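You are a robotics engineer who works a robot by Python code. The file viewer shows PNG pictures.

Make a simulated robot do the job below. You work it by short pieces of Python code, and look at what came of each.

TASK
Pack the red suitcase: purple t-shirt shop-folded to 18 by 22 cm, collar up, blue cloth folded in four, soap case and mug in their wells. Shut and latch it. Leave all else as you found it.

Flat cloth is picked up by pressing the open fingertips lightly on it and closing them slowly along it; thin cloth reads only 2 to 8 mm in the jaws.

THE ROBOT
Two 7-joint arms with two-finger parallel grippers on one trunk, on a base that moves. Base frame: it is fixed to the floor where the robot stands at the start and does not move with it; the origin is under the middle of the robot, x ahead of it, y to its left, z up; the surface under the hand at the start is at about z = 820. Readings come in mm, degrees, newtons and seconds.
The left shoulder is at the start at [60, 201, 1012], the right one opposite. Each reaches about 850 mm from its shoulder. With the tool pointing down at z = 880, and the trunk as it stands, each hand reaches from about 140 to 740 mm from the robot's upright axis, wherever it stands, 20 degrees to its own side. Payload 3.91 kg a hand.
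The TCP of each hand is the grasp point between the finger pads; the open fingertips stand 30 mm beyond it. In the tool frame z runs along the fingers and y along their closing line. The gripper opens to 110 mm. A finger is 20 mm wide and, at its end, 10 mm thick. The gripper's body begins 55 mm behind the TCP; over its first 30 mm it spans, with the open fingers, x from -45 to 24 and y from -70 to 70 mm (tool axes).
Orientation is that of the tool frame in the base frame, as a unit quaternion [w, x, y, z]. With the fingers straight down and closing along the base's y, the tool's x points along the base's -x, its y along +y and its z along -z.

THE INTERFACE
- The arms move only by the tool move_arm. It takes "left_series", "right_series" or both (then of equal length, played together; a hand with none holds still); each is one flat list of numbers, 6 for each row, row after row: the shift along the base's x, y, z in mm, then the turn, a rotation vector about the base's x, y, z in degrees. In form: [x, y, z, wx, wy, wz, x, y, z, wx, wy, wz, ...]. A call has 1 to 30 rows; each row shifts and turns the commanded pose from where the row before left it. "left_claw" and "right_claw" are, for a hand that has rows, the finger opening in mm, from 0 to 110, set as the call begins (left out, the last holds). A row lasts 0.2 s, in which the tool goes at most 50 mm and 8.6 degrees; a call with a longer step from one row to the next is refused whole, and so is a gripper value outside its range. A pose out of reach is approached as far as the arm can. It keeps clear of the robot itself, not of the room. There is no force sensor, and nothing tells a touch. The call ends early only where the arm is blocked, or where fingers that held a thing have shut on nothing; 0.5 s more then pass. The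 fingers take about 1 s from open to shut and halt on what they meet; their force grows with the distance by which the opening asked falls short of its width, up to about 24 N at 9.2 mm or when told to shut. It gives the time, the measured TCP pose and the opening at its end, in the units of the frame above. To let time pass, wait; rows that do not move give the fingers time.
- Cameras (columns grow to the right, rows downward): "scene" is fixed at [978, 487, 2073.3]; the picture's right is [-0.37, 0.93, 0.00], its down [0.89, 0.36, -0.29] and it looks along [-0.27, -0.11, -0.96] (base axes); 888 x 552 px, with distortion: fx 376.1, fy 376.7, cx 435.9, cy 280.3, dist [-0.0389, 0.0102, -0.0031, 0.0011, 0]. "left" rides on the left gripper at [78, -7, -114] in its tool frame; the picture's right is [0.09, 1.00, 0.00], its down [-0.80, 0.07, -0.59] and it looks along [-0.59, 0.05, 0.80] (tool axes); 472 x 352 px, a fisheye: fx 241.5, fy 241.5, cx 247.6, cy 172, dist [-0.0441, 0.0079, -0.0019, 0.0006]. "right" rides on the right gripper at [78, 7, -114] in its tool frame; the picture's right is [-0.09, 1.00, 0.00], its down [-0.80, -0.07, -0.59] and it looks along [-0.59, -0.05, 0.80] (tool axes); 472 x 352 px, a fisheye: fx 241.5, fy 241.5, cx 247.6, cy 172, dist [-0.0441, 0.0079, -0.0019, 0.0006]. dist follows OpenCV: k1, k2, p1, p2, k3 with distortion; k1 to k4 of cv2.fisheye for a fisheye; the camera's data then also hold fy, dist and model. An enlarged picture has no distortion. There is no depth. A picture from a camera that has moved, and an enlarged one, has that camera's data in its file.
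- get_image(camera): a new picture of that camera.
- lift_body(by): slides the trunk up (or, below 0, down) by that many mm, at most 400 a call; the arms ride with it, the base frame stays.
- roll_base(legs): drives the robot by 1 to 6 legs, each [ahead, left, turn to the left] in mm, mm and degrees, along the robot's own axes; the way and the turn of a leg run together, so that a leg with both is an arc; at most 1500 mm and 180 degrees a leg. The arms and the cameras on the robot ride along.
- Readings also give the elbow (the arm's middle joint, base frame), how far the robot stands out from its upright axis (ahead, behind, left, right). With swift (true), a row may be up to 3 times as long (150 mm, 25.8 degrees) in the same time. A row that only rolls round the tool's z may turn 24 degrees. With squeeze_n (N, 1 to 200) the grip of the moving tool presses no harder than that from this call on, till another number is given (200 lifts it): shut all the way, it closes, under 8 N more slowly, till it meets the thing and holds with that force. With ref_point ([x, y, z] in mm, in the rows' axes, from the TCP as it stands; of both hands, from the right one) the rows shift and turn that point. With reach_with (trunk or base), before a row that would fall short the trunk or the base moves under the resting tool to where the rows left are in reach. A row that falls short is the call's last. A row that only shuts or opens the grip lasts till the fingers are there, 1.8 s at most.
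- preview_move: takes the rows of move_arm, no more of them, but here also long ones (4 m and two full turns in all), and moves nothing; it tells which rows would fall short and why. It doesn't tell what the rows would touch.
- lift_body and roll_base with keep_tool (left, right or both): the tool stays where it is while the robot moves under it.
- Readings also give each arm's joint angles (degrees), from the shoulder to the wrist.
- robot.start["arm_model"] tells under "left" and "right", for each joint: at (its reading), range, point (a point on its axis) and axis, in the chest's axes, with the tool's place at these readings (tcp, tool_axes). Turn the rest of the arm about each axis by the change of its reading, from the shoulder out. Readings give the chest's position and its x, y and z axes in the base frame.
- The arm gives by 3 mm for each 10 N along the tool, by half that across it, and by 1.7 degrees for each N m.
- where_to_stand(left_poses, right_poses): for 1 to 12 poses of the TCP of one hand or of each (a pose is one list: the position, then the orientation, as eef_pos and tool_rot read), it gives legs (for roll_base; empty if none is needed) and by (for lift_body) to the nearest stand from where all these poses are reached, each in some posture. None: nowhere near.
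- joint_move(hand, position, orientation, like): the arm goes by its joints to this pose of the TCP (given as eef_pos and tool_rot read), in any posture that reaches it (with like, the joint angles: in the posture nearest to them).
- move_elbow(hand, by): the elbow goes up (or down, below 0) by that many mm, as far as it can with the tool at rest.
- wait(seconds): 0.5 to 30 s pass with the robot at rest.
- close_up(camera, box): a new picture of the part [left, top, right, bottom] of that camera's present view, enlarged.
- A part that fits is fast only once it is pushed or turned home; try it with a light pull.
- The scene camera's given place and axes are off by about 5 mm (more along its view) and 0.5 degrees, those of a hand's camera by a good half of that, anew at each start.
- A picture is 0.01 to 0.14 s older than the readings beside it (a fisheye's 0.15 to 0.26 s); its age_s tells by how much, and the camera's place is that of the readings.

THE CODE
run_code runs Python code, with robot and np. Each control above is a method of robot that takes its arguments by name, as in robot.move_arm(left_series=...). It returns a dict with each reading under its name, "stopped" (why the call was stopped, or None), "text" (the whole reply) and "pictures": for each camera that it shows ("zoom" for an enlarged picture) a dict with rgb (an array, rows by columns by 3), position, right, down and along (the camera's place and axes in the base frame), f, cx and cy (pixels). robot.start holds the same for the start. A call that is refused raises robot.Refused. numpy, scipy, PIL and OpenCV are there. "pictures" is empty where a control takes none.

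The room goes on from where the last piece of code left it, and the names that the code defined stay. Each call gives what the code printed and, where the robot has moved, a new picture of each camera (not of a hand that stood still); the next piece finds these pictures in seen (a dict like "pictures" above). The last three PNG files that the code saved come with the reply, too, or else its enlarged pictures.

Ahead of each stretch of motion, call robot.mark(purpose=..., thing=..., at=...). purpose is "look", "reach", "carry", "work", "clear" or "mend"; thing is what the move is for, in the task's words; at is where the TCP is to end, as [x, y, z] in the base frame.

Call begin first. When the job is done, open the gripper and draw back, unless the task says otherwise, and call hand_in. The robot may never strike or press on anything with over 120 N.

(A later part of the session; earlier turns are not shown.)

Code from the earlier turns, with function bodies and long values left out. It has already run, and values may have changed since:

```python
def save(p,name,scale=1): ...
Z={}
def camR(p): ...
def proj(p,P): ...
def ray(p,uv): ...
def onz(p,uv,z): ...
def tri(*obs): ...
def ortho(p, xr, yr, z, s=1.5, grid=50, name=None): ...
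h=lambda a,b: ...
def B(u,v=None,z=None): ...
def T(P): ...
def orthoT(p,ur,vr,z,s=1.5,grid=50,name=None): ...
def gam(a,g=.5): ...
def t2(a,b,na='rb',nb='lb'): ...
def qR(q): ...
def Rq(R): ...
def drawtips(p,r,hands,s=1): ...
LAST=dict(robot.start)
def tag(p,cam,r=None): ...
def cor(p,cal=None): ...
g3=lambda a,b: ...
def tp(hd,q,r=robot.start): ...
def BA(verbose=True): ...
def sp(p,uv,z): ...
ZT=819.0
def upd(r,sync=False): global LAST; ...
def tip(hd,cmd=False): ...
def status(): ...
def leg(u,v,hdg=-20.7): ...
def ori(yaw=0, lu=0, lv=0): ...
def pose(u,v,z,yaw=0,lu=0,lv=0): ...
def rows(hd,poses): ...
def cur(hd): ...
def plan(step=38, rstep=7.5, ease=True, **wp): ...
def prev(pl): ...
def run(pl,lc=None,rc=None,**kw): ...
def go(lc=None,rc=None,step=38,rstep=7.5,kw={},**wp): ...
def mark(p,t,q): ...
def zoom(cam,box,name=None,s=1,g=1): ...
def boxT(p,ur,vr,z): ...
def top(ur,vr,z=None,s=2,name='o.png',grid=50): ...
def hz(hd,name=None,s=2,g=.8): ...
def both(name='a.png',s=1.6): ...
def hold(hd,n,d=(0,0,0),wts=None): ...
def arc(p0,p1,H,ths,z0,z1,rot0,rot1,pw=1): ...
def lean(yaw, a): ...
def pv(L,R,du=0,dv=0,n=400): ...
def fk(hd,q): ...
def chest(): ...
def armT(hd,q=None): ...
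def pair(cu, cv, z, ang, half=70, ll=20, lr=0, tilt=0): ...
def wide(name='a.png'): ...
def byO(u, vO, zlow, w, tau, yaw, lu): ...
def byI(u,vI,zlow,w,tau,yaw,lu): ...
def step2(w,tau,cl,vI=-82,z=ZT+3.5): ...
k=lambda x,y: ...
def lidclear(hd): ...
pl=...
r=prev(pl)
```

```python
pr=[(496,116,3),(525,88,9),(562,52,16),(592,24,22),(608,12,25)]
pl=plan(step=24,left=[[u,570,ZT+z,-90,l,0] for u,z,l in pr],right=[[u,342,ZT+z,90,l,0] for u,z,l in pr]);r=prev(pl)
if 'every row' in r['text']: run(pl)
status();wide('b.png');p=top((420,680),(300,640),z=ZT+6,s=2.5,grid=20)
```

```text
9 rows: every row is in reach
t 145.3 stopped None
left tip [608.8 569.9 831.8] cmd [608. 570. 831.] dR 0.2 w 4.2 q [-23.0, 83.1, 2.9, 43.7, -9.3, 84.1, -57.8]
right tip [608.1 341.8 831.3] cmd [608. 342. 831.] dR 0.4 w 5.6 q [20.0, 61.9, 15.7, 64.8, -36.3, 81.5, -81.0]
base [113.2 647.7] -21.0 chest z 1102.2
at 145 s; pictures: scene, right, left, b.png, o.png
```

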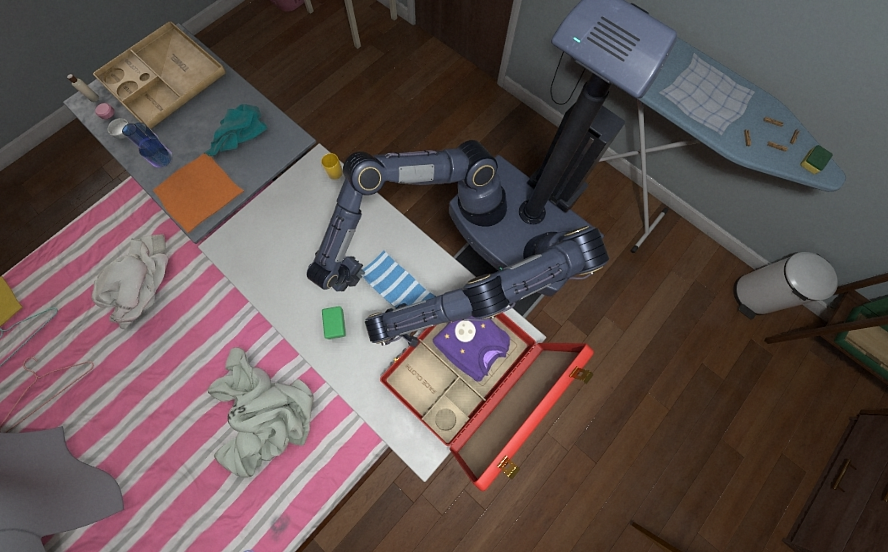

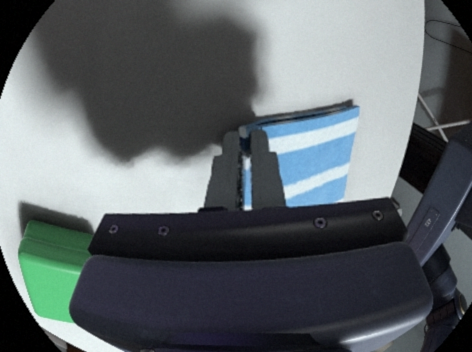

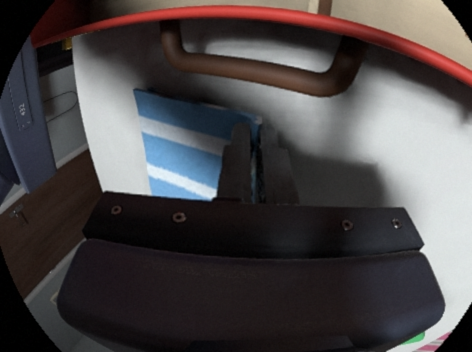

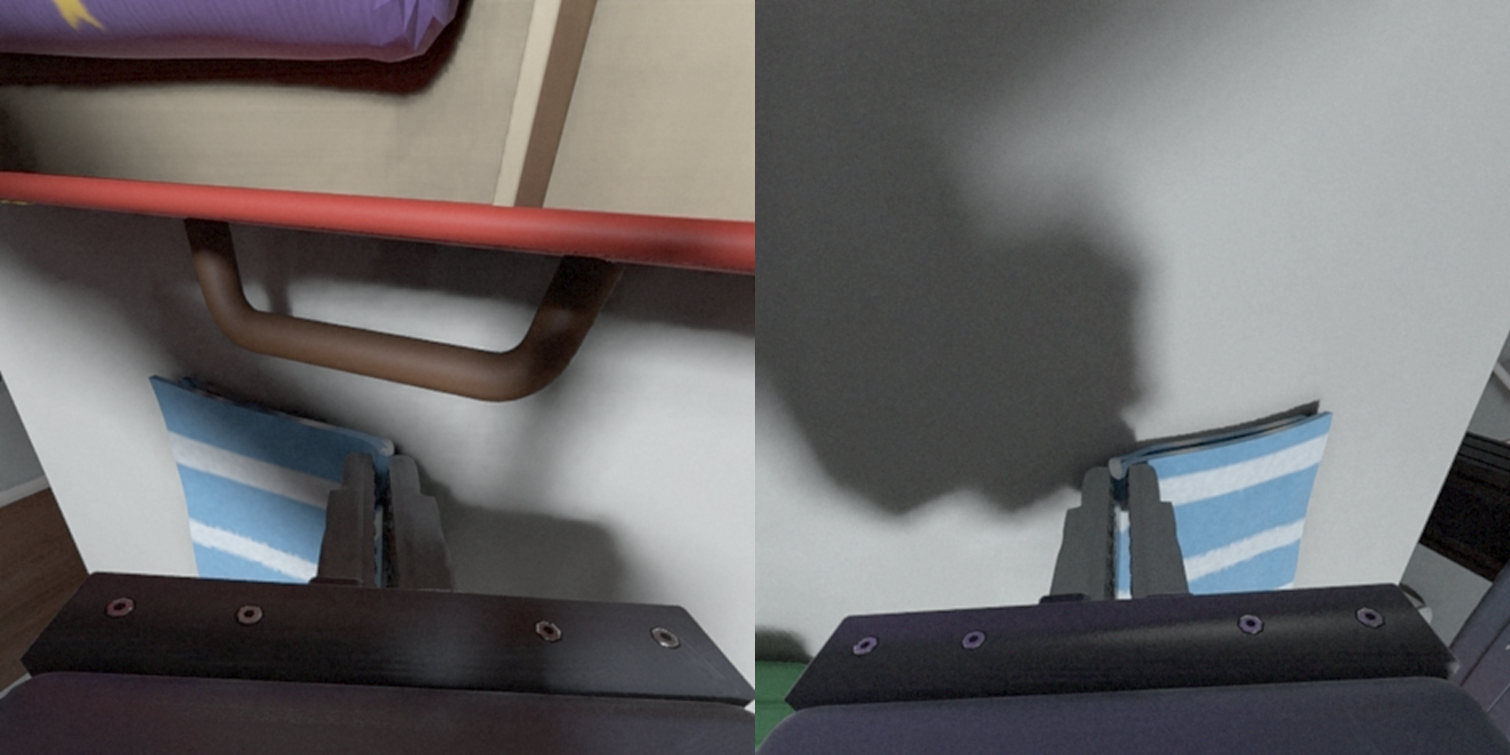

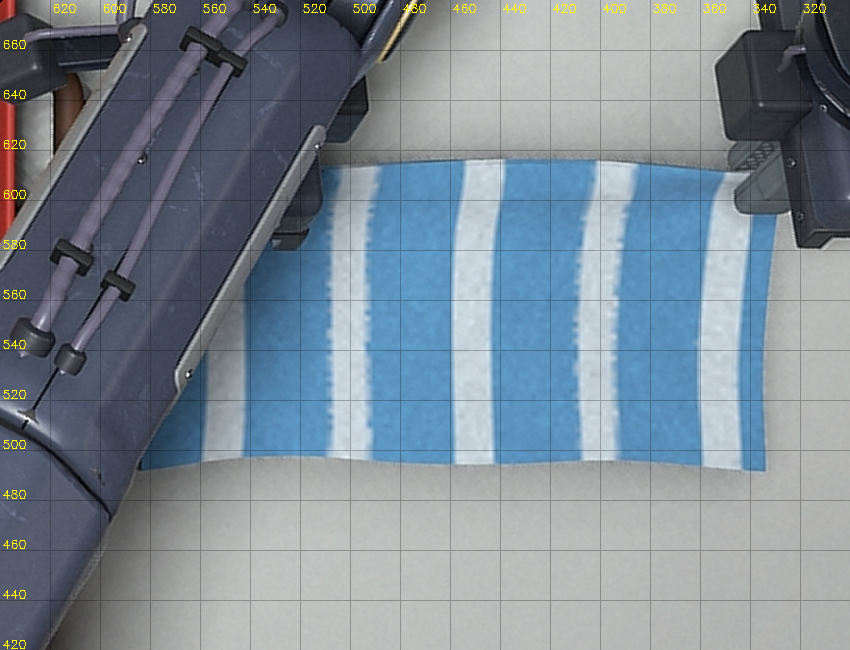

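```python
mark('clear','blue cloth',[625,570,ZT+35])
run(dict(left=hold('left',2,(3,0,4)),right=hold('right',2,(3,0,4))),24,24)
go(step=20,left=[[630,570,ZT+40,-92,20,0]],right=[[630,342,ZT+40,88,20,0]])
mark('reach','blue cloth',[608,456,ZT+6])
pl=plan(left=[[635,540,ZT+62,-125,10,0],[612,465,ZT+50,-172,2,0],[608,456,ZT+26,-180,0,0]],right=[[560,350,ZT+66,55,0,0],[527,440,ZT+52,8,-22,0],[528,456,ZT+28,0,-24,0]]);r=prev(pl)
if 'every row' in r['text']: run(pl,50,50)
status();a,b=both();p=top((420,680),(300,640),z=ZT+6,s=2.5,grid=20)
a=zoom('left',[60,40,440,215]);b=zoom('right',[60,40,440,215])
save(np.vstack([orthoT(cor(a),(470,640),(310,610),ZT+7,3,20),orthoT(cor(b),(470,640),(310,610),ZT+7,3,20)]),'b.png')
```

```text
15 rows: every row is in reach
t 150.8 stopped None
left tip [608.5 455.9 845.1] cmd [608. 456. 845.] dR 0.2 w 50.2 q [-33.5, 81.3, 13.7, 51.3, -32.8, 64.9, -123.9]
right tip [528.6 455.7 847.7] cmd [528. 456. 847.] dR 0.3 w 49.6 q [-40.4, 51.3, -47.7, 132.1, -40.3, -18.9, 49.0]
base [113.2 647.7] -21.0 chest z 1102.5
at 151 s; pictures: scene, right, left, a.png, o.png, b.png
```

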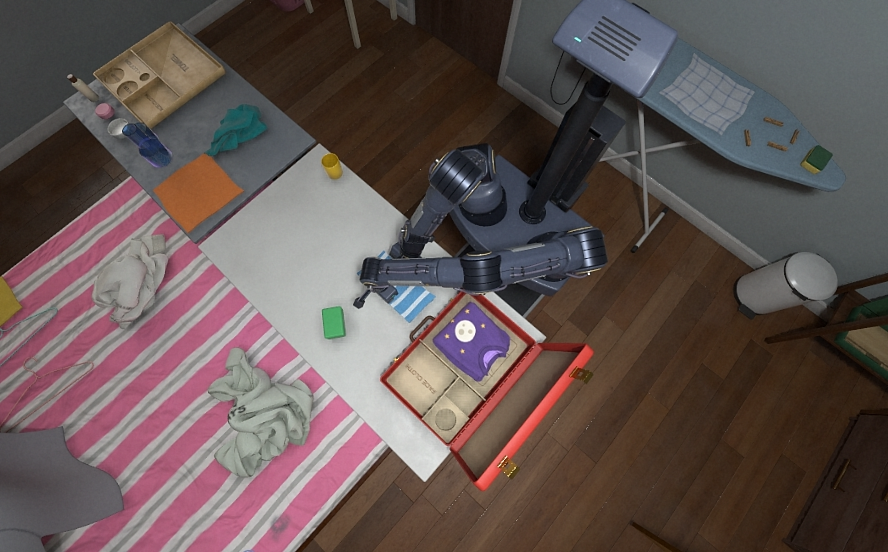

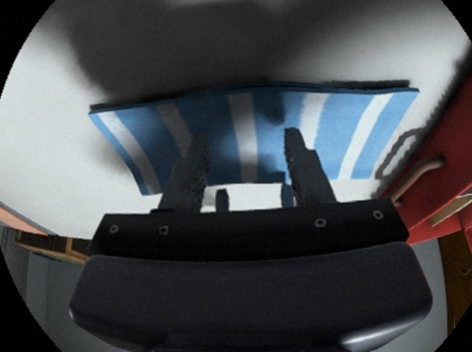

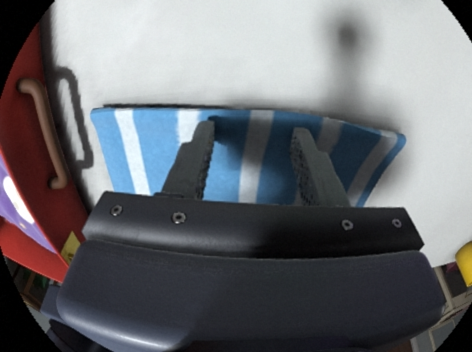

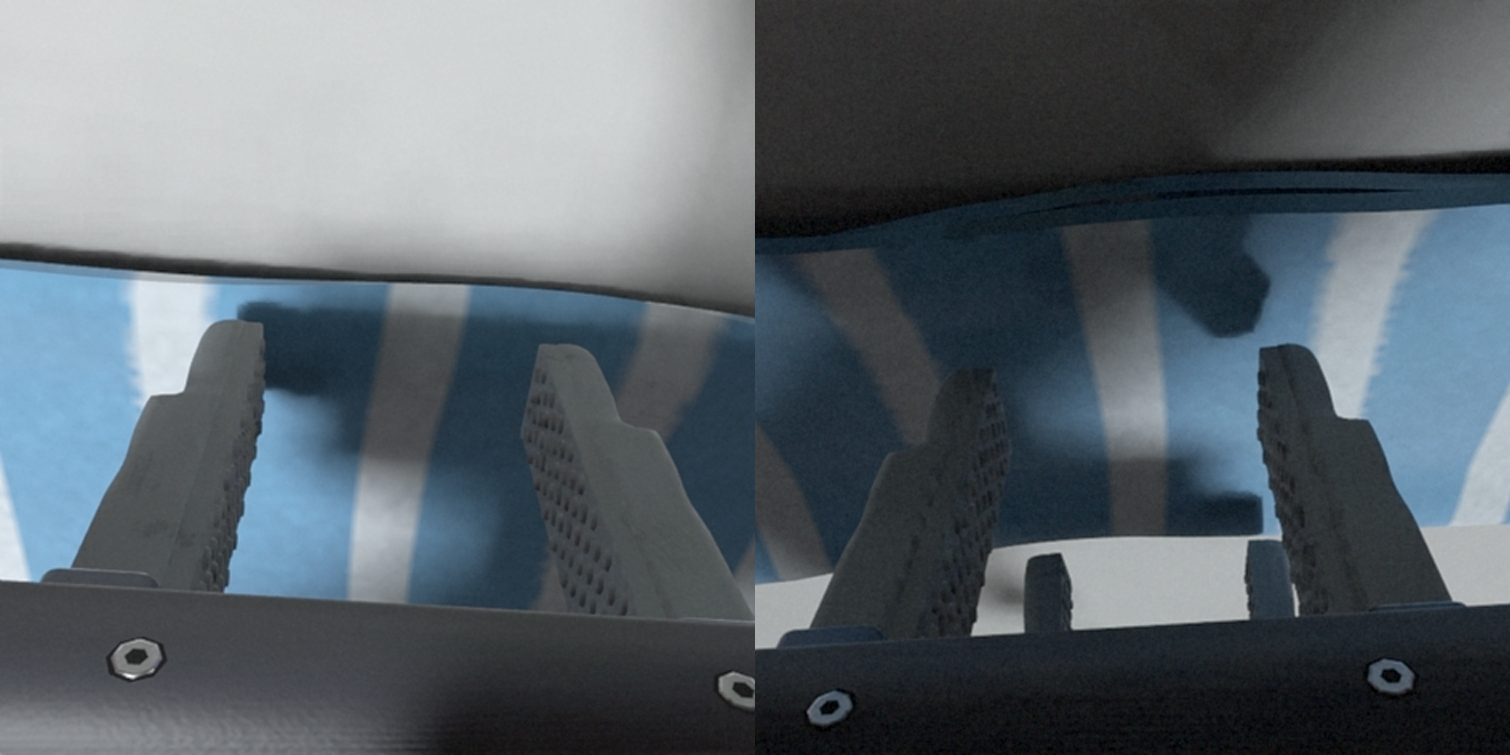

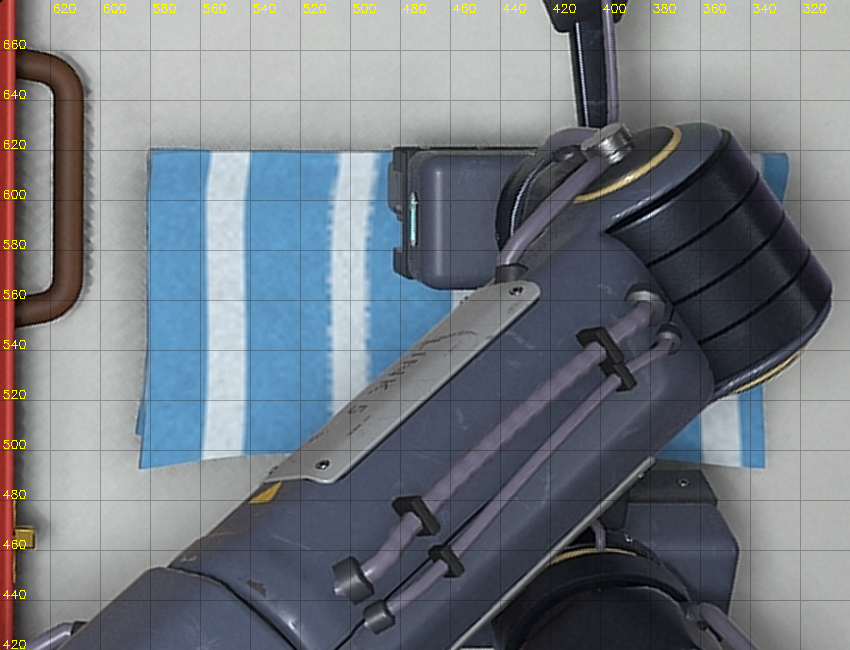

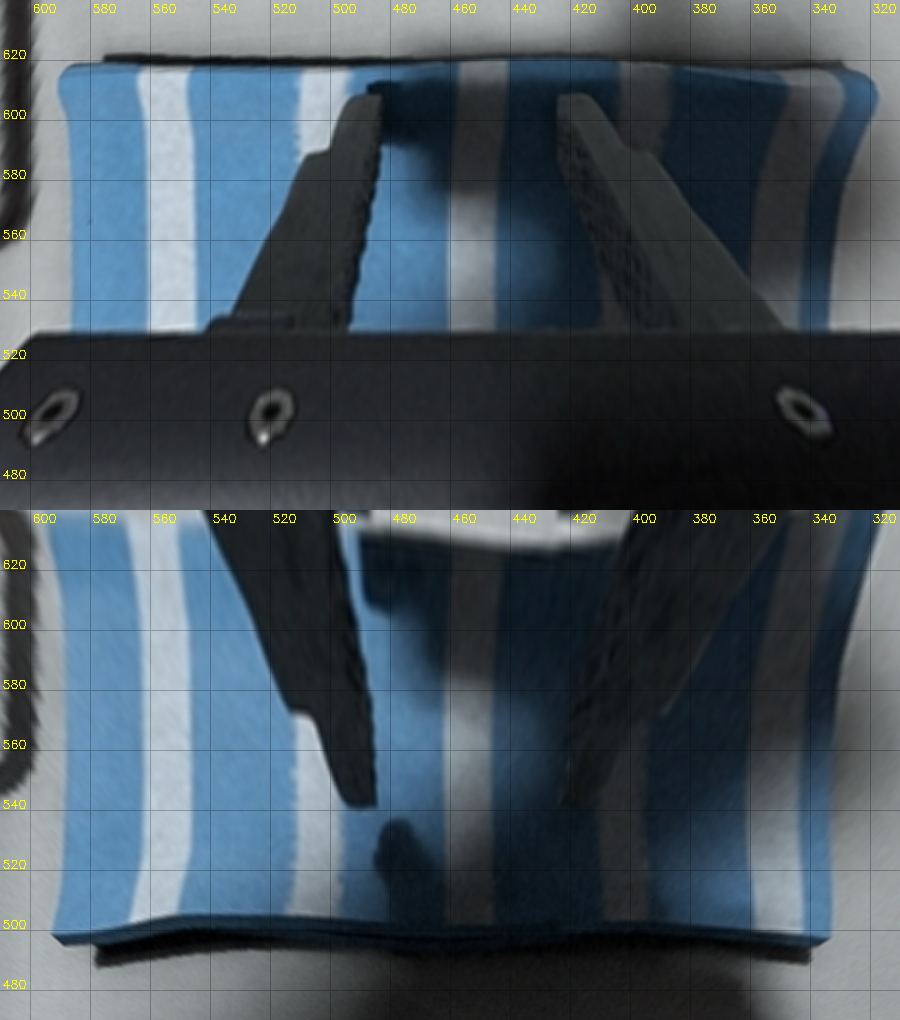

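```python
mark('work','blue cloth',[606,455,ZT+8])
go(step=10,left=[[606,454,ZT+15,-180],[606,454,ZT+5,-180]],right=[[525,456,ZT+19,0,-24],[525,456,ZT+9,0,-24]]);status()
for w in (36,22): run(dict(left=hold('left',2,(0,0,.05)),right=hold('right',2,(0,0,.05))),w,w)
both('b.png')
run(dict(left=hold('left',4,(0,0,.3)),right=hold('right',4,(0,0,.3))),0,0);status()
if min(LAST['left_grip_width'],LAST['right_grip_width'])>7:
    mark('carry','blue cloth',[770,780,ZT+20])
    go(step=26,left=[[607,455,ZT+70,-180]],right=[[525,456,ZT+74,0,-24]]);status()
both();
```

```text
t 151.8 stopped None
left tip [606.8 453.6 826.7] cmd [606. 454. 824.] dR 0.1 w 50.0 q [-33.4, 83.4, 13.3, 50.7, -33.1, 63.3, -123.5]
right tip [525.5 456.2 830.2] cmd [525. 456. 828.] dR 0.6 w 49.6 q [-39.4, 56.3, -47.7, 132.2, -37.0, -24.1, 47.7]
base [113.2 647.7] -21.0 chest z 1102.8
t 156.8 stopped None
left tip [605.7 453.5 826.7] cmd [606.  454.  824.4] dR 0.1 w 9.5 q [-33.5, 83.3, 13.3, 51.0, -33.1, 63.3, -123.4]
right tip [527.1 456.6 830.2] cmd [525.  456.  828.4] dR 0.4 w 8.6 q [-39.4, 56.1, -47.4, 131.9, -36.8, -23.4, 47.8]
base [113.2 647.6] -21.0 chest z 1102.6
t 158.0 stopped None
left tip [606.9 454.6 890.3] cmd [607. 455. 889.] dR 0.3 w 9.2 q [-34.6, 77.2, 14.6, 51.3, -31.9, 69.4, -123.9]
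right tip [525.9 456.3 893.7] cmd [525. 456. 893.] dR 0.3 w 7.8 q [-41.7, 37.4, -45.5, 133.2, -43.9, -6.3, 48.1]
base [113.2 647.7] -21.0 chest z 1102.5
at 158 s; pictures: scene, right, left, b.png, a.png
```

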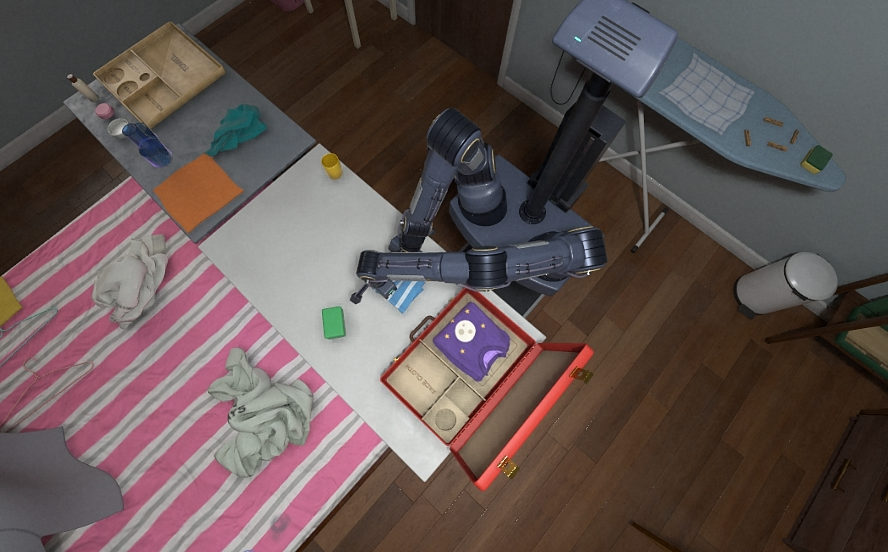

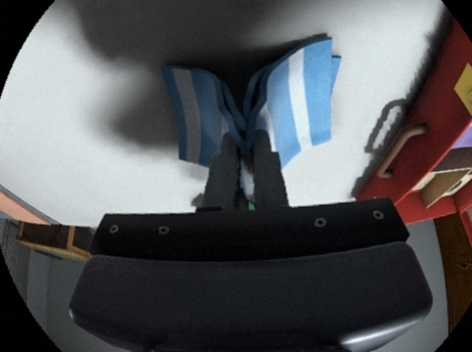

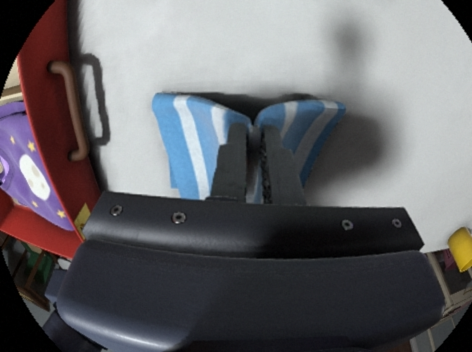

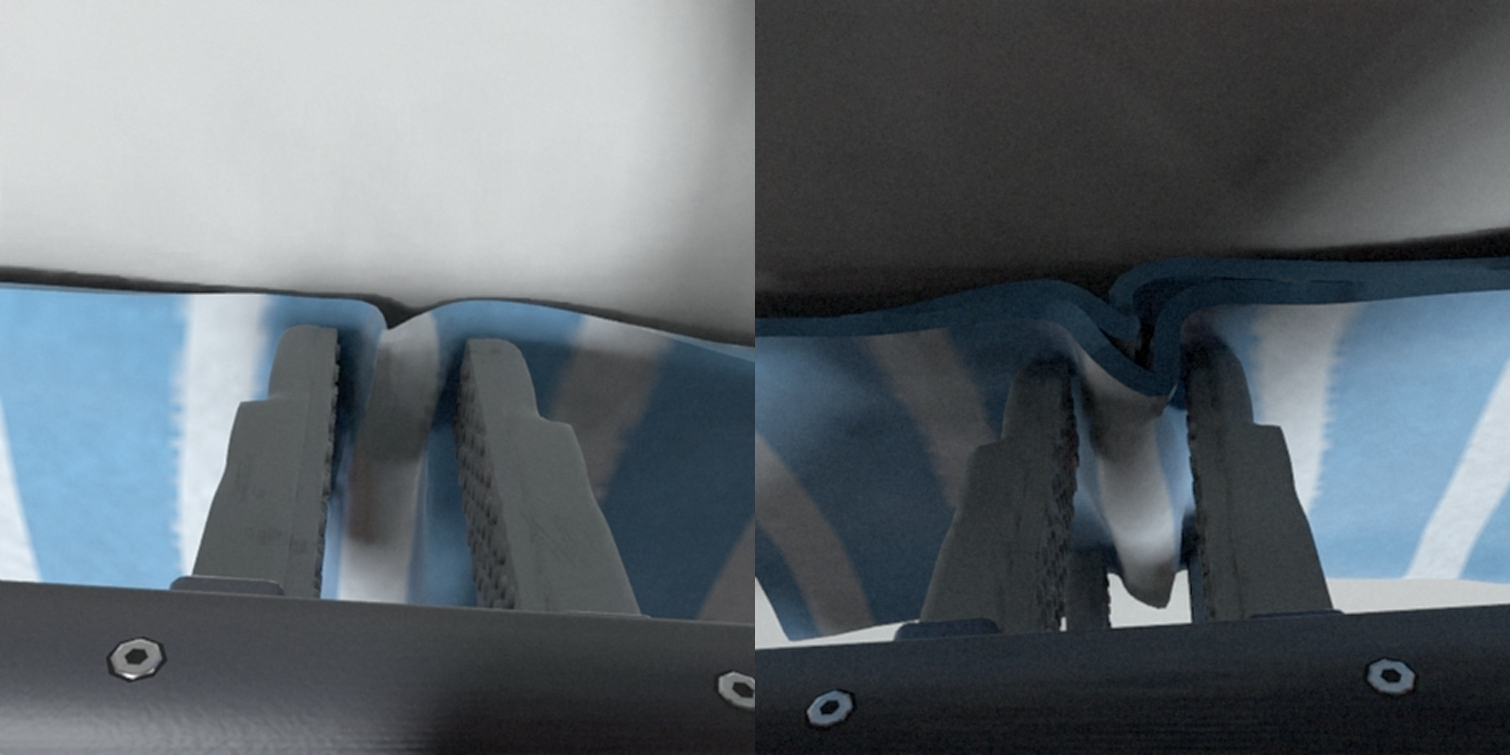

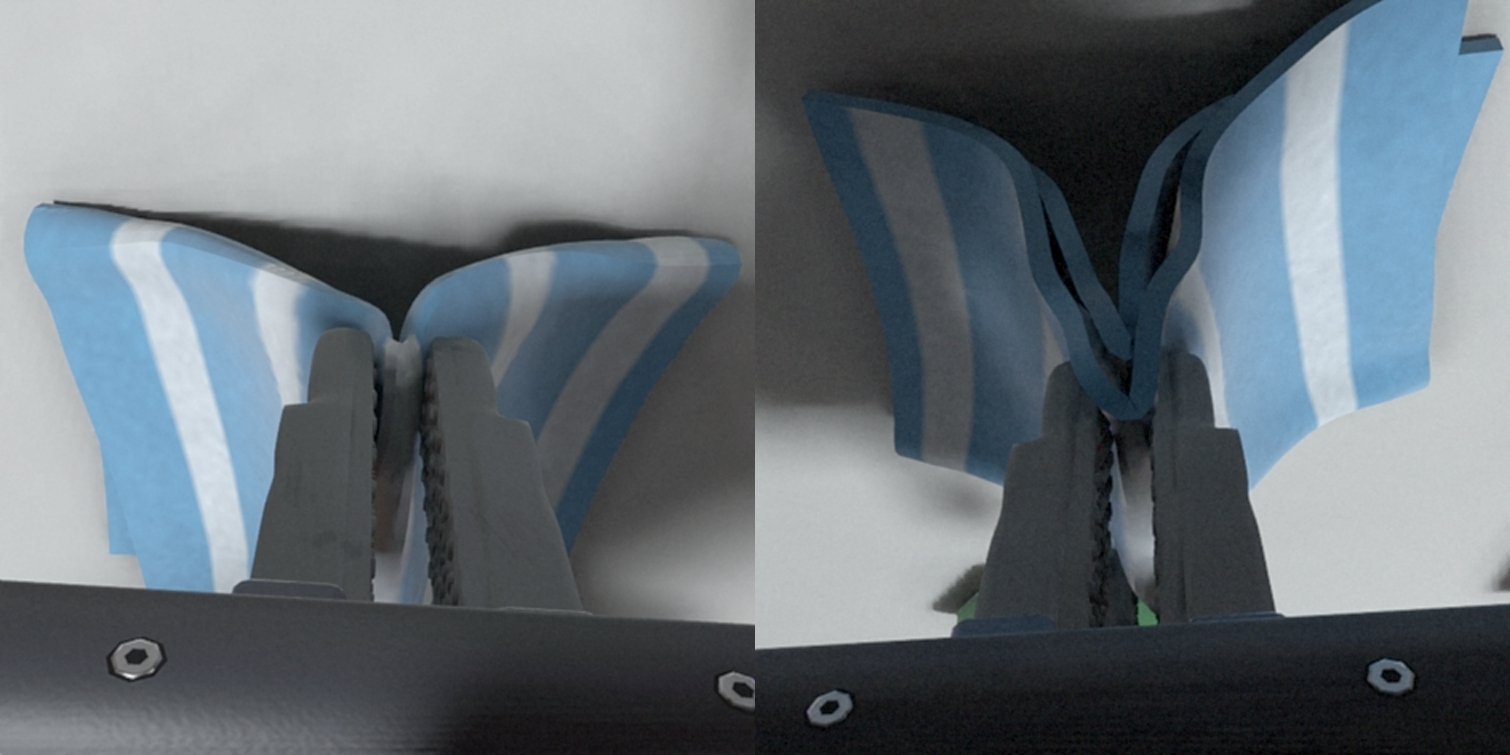

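```python
pr=[(608,458,140),(650,520,205),(735,625,222),(774,688,200),(776,692,150)]
pl=plan(step=34,left=[[u,v,ZT+z,-180,0,0] for u,v,z in pr],right=[[u-82,v+1,ZT+z+4,0,-24,0] for u,v,z in pr]);r=prev(pl)
pv([[u,v,ZT+z,-180,0,0] for u,v,z in pr+[(776,785,24)]],[[u-82,v+1,ZT+z+4,0,-24,0] for u,v,z in pr+[(776,785,24)]])
if 'every row' in r['text']: run(pl)
status();lidclear('left');wide();
```

```text
14 rows: right hand would fall short: row 12 (row 12: the arm would meet the other arm; short by 13.0 mm and 0.0 degrees; the last pose is in reach with the trunk moved by -50.0 mm; with reach_with the robot looks for a place from which the rows are in reach)
right hand would fall short: row 4 (row 4: the arm would meet the other arm; short by 6.0 mm and 0.0 degrees; the last pose is in reach with the trunk moved by -250.0 mm; with reach_with the robot looks for a place from which the rows are in reach)
t 158.0 stopped None
left tip [606.9 454.6 890.3] cmd [607. 455. 889.] dR 0.3 w 9.2 q [-34.6, 77.2, 14.6, 51.3, -31.9, 69.4, -123.9]
right tip [525.9 456.3 893.7] cmd [525. 456. 893.] dR 0.3 w 7.8 q [-41.7, 37.4, -45.5, 133.2, -43.9, -6.3, 48.1]
base [113.2 647.7] -21.0 chest z 1102.5
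left elbow [ 443.   695.4 1237.1] axis-to-lid min 230 at [ 270.8  792.  1151.7]
at 158 s; pictures: scene, a.png
```

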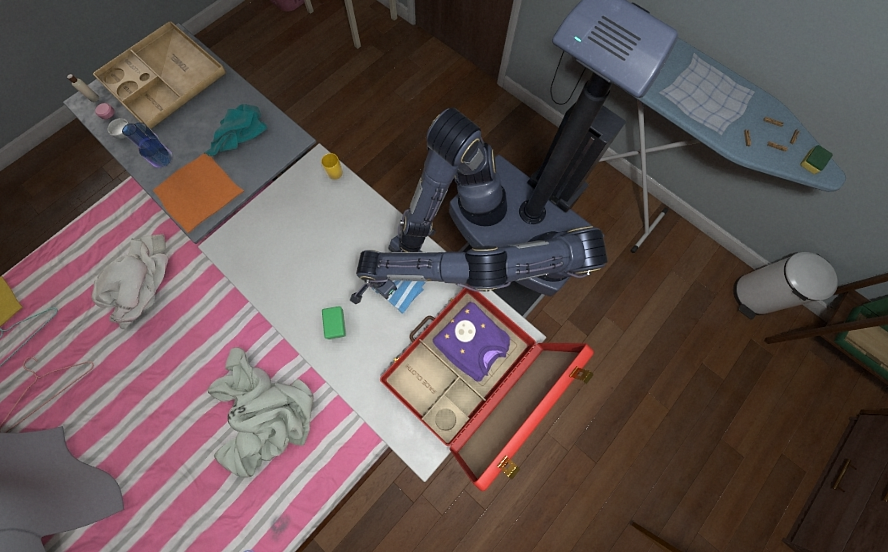

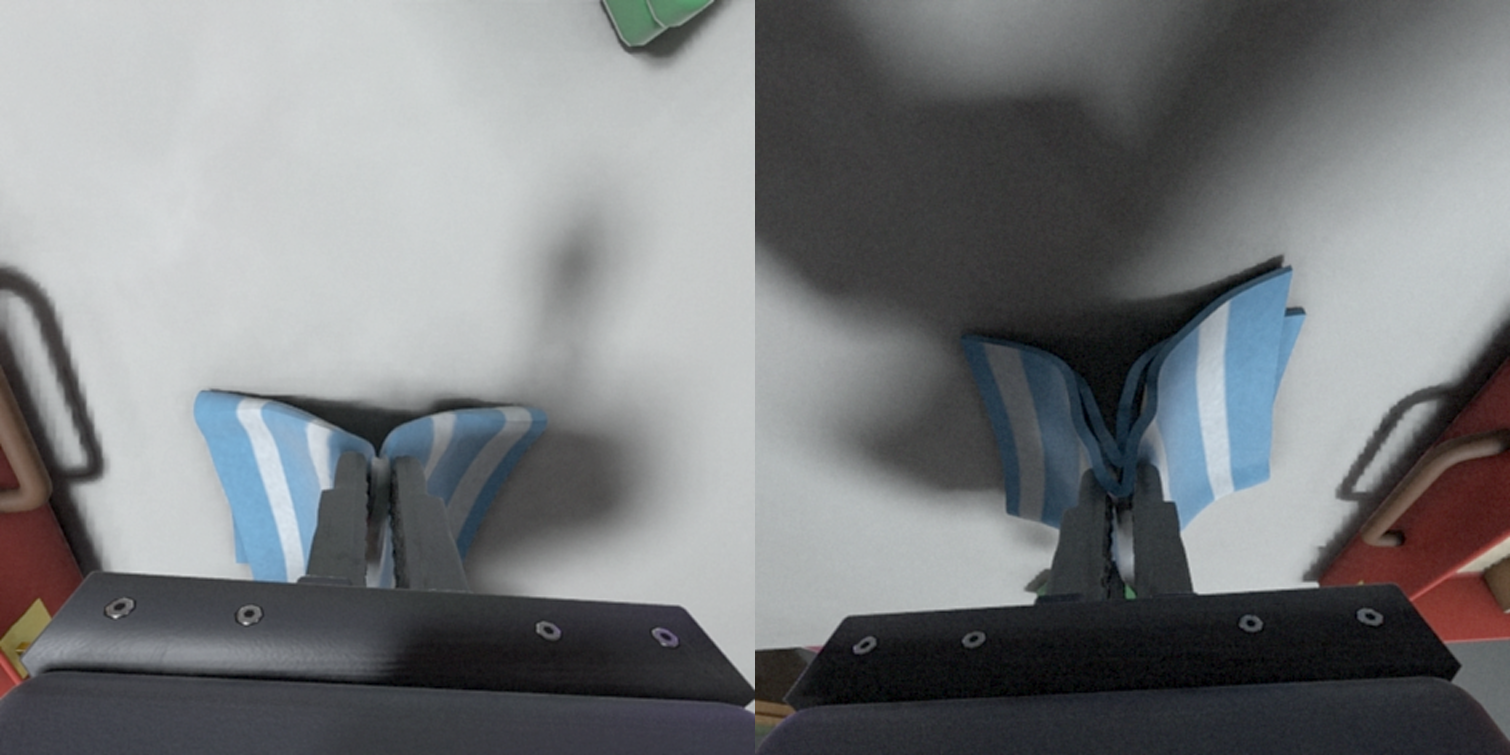

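```python
full=pr+[(776,730,100),(776,770,50),(776,785,24)]
for lr,lvr,lvl in [(-32,0,0),(-30,-8,0),(-30,-8,5),(-36,-5,0)]:
    print(lr,lvr,lvl,end=' ')
    f=lambda i:min(1,i/2)
    prev(plan(step=34,left=[[u,v,ZT+z,-180,0,lvl*f(i)] for i,(u,v,z) in enumerate(full)],right=[[u-82,v+1,ZT+z+4,0,-24+(lr+24)*f(i),lvr*f(i)] for i,(u,v,z) in enumerate(full)]))
```

```text
-32 0 0 19 rows: every row is in reach
-30 -8 0 19 rows: every row is in reach
-30 -8 5 19 rows: every row is in reach
-36 -5 0 19 rows: every row is in reach
at 158 s; pictures: scene
```

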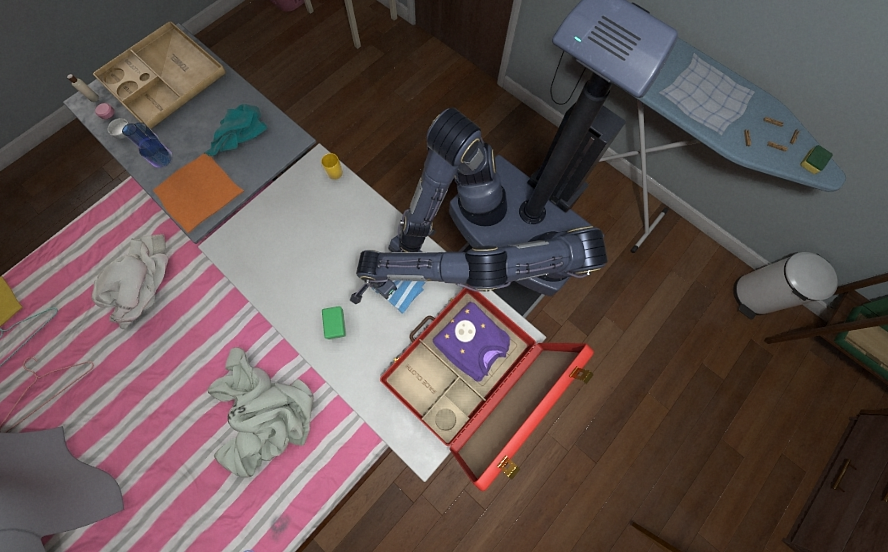

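```python
f=lambda i:min(1,i/2)
for lr,lvr in [(-25,-10),(-27,-10),(-30,-8)]:
    Lw=[[u,v,ZT+z,-180,0,0] for i,(u,v,z) in enumerate(full)];Rw=[[u-82,v+1,ZT+z+4,0,-24+(lr+24)*f(i),lvr*f(i)] for i,(u,v,z) in enumerate(full)]
    r=prev(plan(step=34,left=Lw,right=Rw))
    if 'every row' in r['text']: break
print(lr,lvr);go(step=34,left=Lw[:5],right=Rw[:5])
status();lidclear('left');wide();
```

```text
19 rows: every row is in reach
-25 -10
t 161.3 stopped None
left tip [776.5 692.2 969.4] cmd [776. 692. 969.] dR 0.2 w 9.2 q [-13.2, 72.5, 13.8, 28.6, -32.2, 86.7, -157.4]
right tip [694.8 694.8 973.4] cmd [694. 693. 973.] dR 0.2 w 7.4 q [-37.8, 50.0, -14.9, 85.2, -17.1, 28.9, 38.6]
base [113.2 647.7] -21.0 chest z 1102.6
left elbow [ 487.4  812.4 1223. ] axis-to-lid min 163 at [ 373.3  825.5 1179.2]
at 161 s; pictures: scene, right, left, a.png
```

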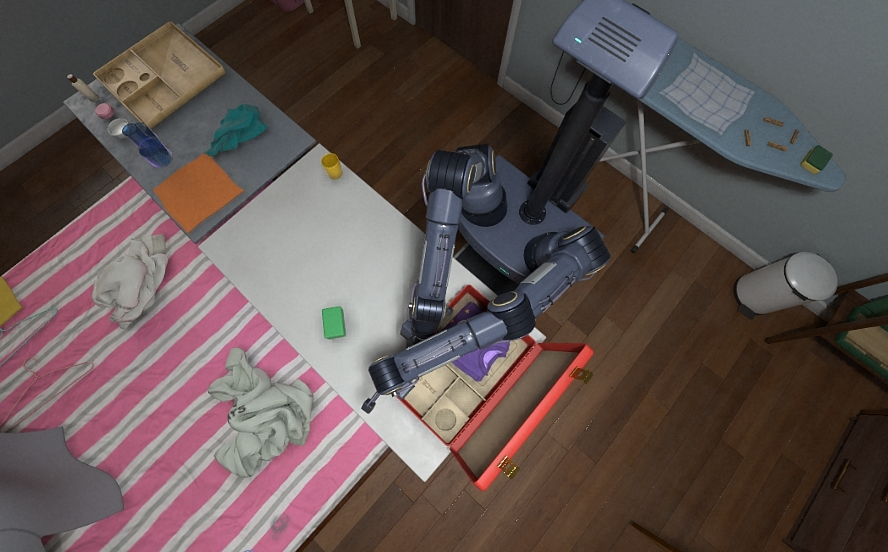

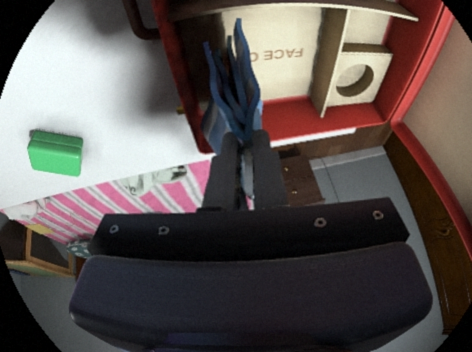

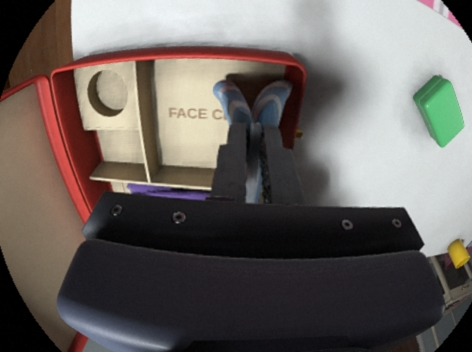

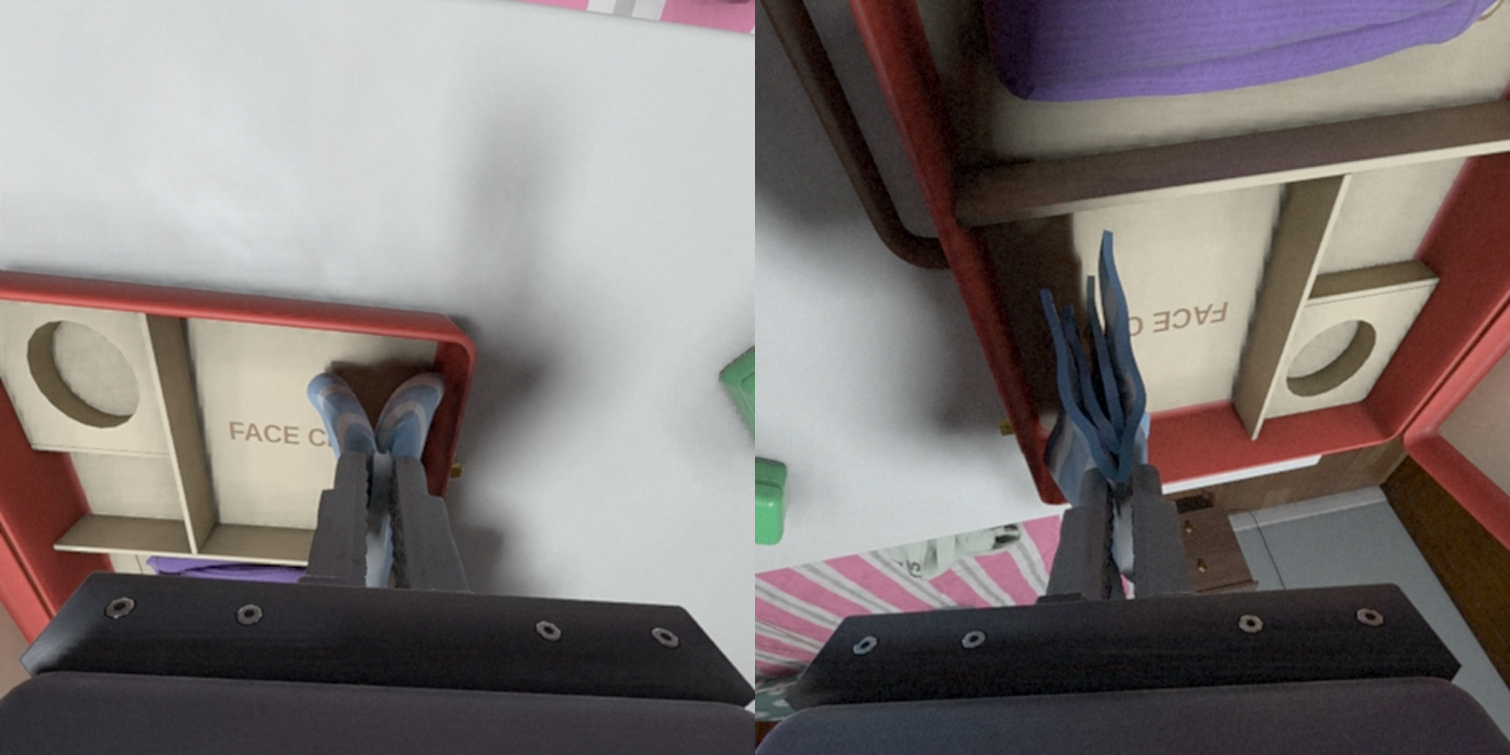

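```python
seq=[(688,142,14,-5),(688,128,26,0),(702,112,27,0),(727,88,26,0),(756,56,22,0),(775,34,18,0),(784,24,15,0)]
Lw=[[774,v,ZT+z,-180,0,l] for v,z,l,m in seq];Rw=[[692,v,ZT+z+4,0,-25,m] for v,z,l,m in seq]
r=prev(plan(step=22,left=Lw,right=Rw))
if 'every row' in r['text']: go(step=22,left=Lw[:3],right=Rw[:3])
status();lidclear('left');wide();
```

```text
11 rows: every row is in reach
t 165.6 stopped None
left tip [774.6 702.6 931.3] cmd [774. 702. 931.] dR 0.1 w 8.9 q [4.7, 68.6, 26.6, 43.9, -19.1, 69.9, -167.6]
right tip [692.4 702.4 934.7] cmd [692. 702. 935.] dR 0.5 w 7.4 q [-45.2, 58.7, -22.1, 81.3, -20.2, 32.3, 46.2]
base [113.2 647.7] -21.0 chest z 1102.5
left elbow [ 487.7  913.6 1209.1] axis-to-lid min 81 at [ 487.7  913.6 1209.1]
at 166 s; pictures: scene, right, left, a.png
```

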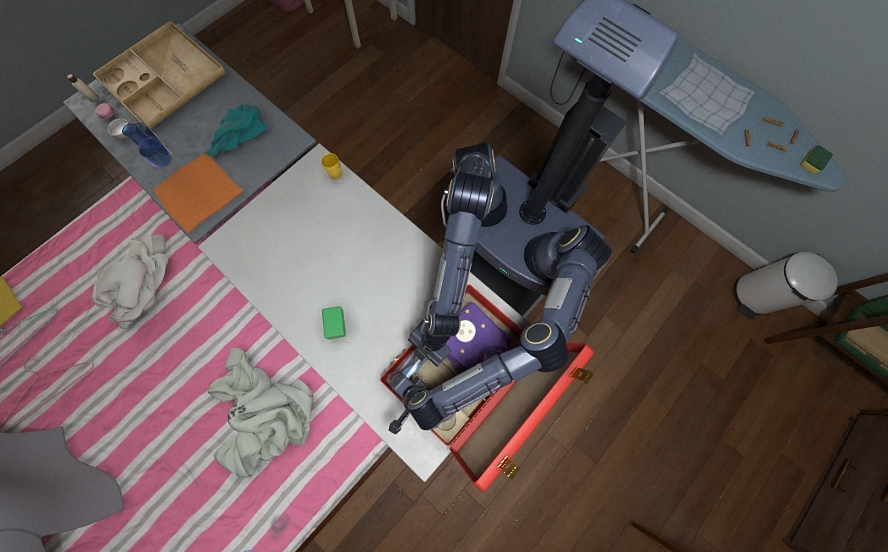

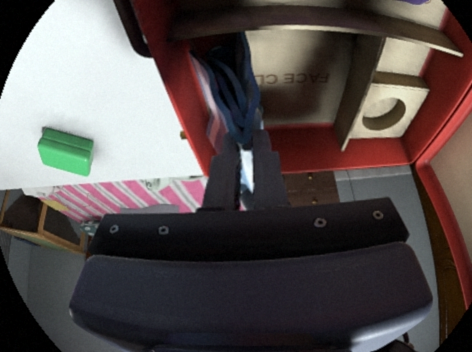

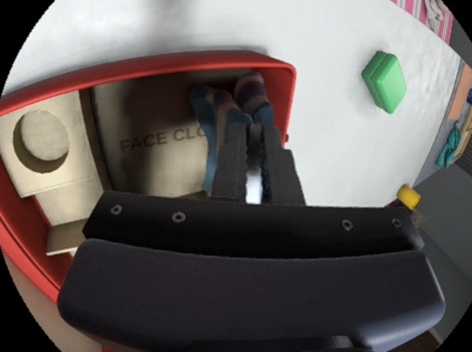

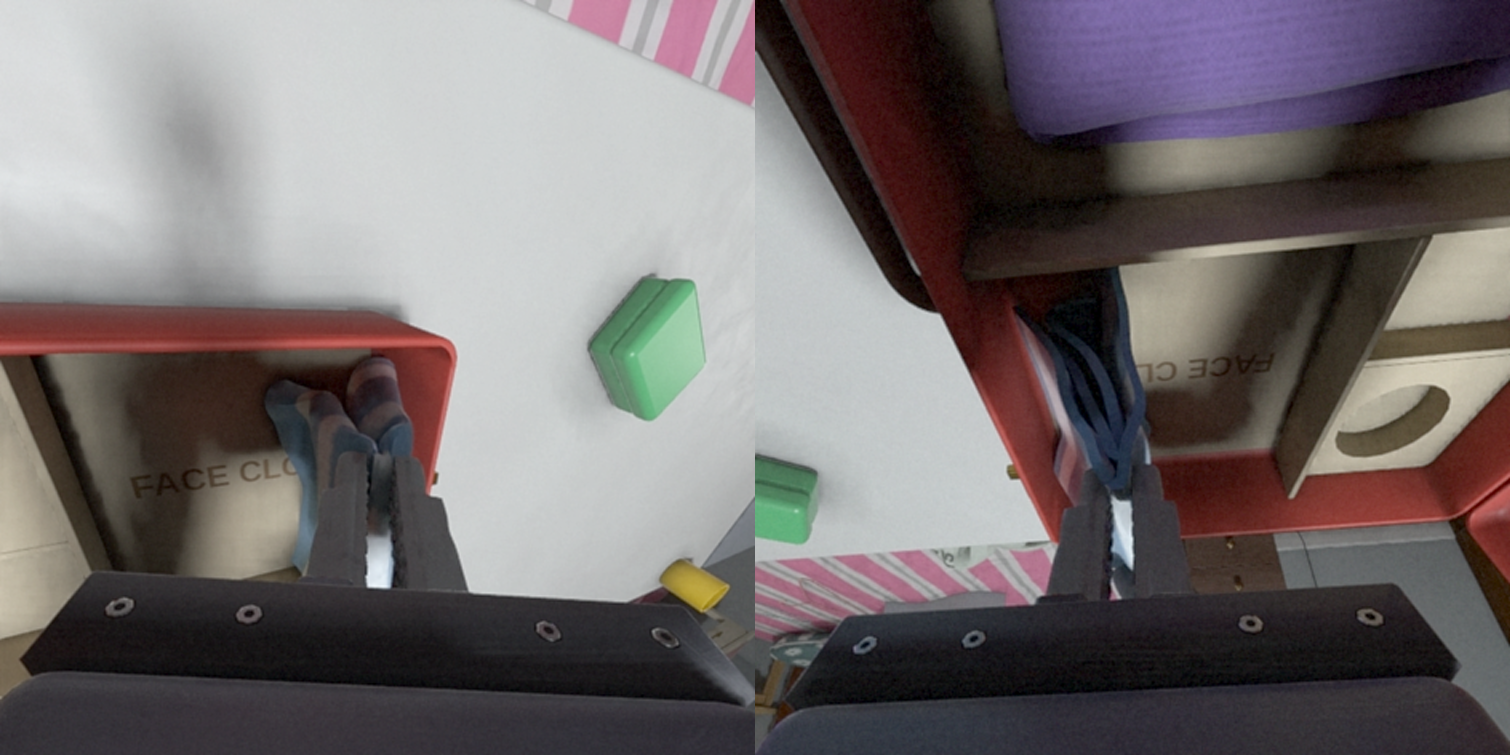

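```python
a=zoom('left',[160,60,300,200],'a.png',1.8,.5);b=zoom('right',[180,20,320,160],'b.png',1.8,.5)
w_=zoom('left',[100,10,400,220])
for z in (6,15,25): print(z,[sp(w_,k(*q),ZT+z) for q in[(266,402),(285,381),(297,565),(372,357)]])
```

```text
6 [array([768.8, 716.4, 825. ]), array([779.8, 704.8, 825. ]), array([641.3, 701.6, 825. ]), array([790.9, 650.5, 825. ])]
15 [array([772. , 718.6, 834. ]), array([782.5, 707.5, 834. ]), array([649.5, 704.4, 834. ]), array([793.2, 655.4, 834. ])]
25 [array([775.5, 721.1, 844. ]), array([785.6, 710.5, 844. ]), array([658.6, 707.5, 844. ]), array([795.7, 660.8, 844. ])]
at 166 s; pictures: a.png, b.png
```

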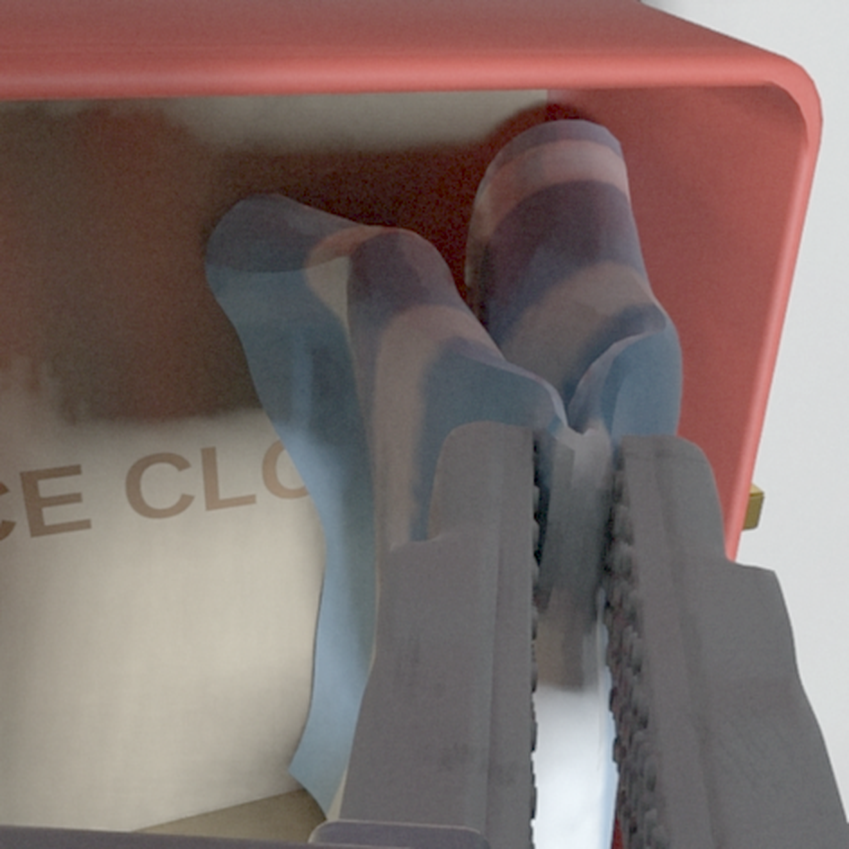

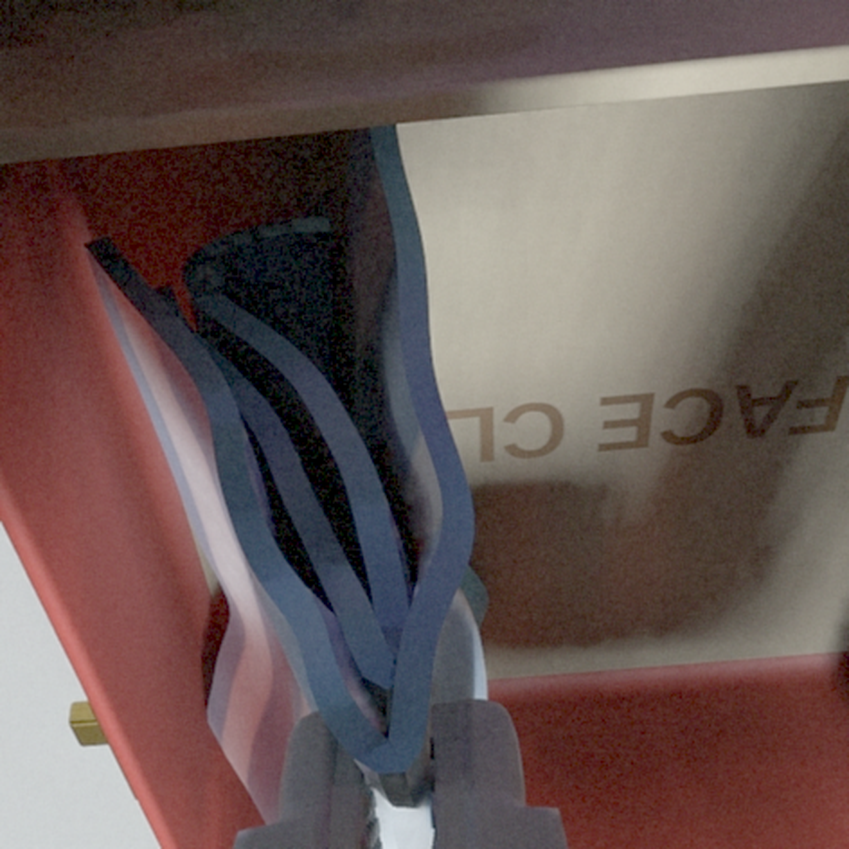

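```python
mark('mend','blue cloth',[774,700,ZT+112])
seq=[(698,150,20,-3),(672,208,10,-8),(625,216,5,-10),(598,195,5,-10),(600,165,8,-8),(640,150,12,-6),(690,118,14,-4),(728,82,13,-2)]
fin=[(762,46,10,0),(784,24,7,0)]
Lw=[[774,v,ZT+z,-180,0,l] for v,z,l,m in seq+fin];Rw=[[692,v,ZT+z+4,0,-25,m] for v,z,l,m in seq+fin]
r=prev(plan(step=28,left=Lw,right=Rw))
if 'every row' in r['text']: go(step=28,left=Lw[:8],right=Rw[:8])
status();lidclear('left');wide();
```

```text
18 rows: left hand would fall short: row 6, 7 (row 6: joint 4 at its end (1 is at the shoulder); short by 9.0 mm and 1.0 degrees; another posture of the arm reaches the last pose; with reach_with the robot looks for a place from which the rows are in reach)
t 165.6 stopped None
left tip [774.6 702.6 931.3] cmd [774. 702. 931.] dR 0.1 w 8.9 q [4.7, 68.6, 26.6, 43.9, -19.1, 69.9, -167.6]
right tip [692.4 702.4 934.7] cmd [692. 702. 935.] dR 0.5 w 7.4 q [-45.2, 58.7, -22.1, 81.3, -20.2, 32.3, 46.2]
base [113.2 647.7] -21.0 chest z 1102.5
left elbow [ 487.7  913.6 1209.1] axis-to-lid min 81 at [ 487.7  913.6 1209.1]
at 166 s; pictures: scene, a.png
```

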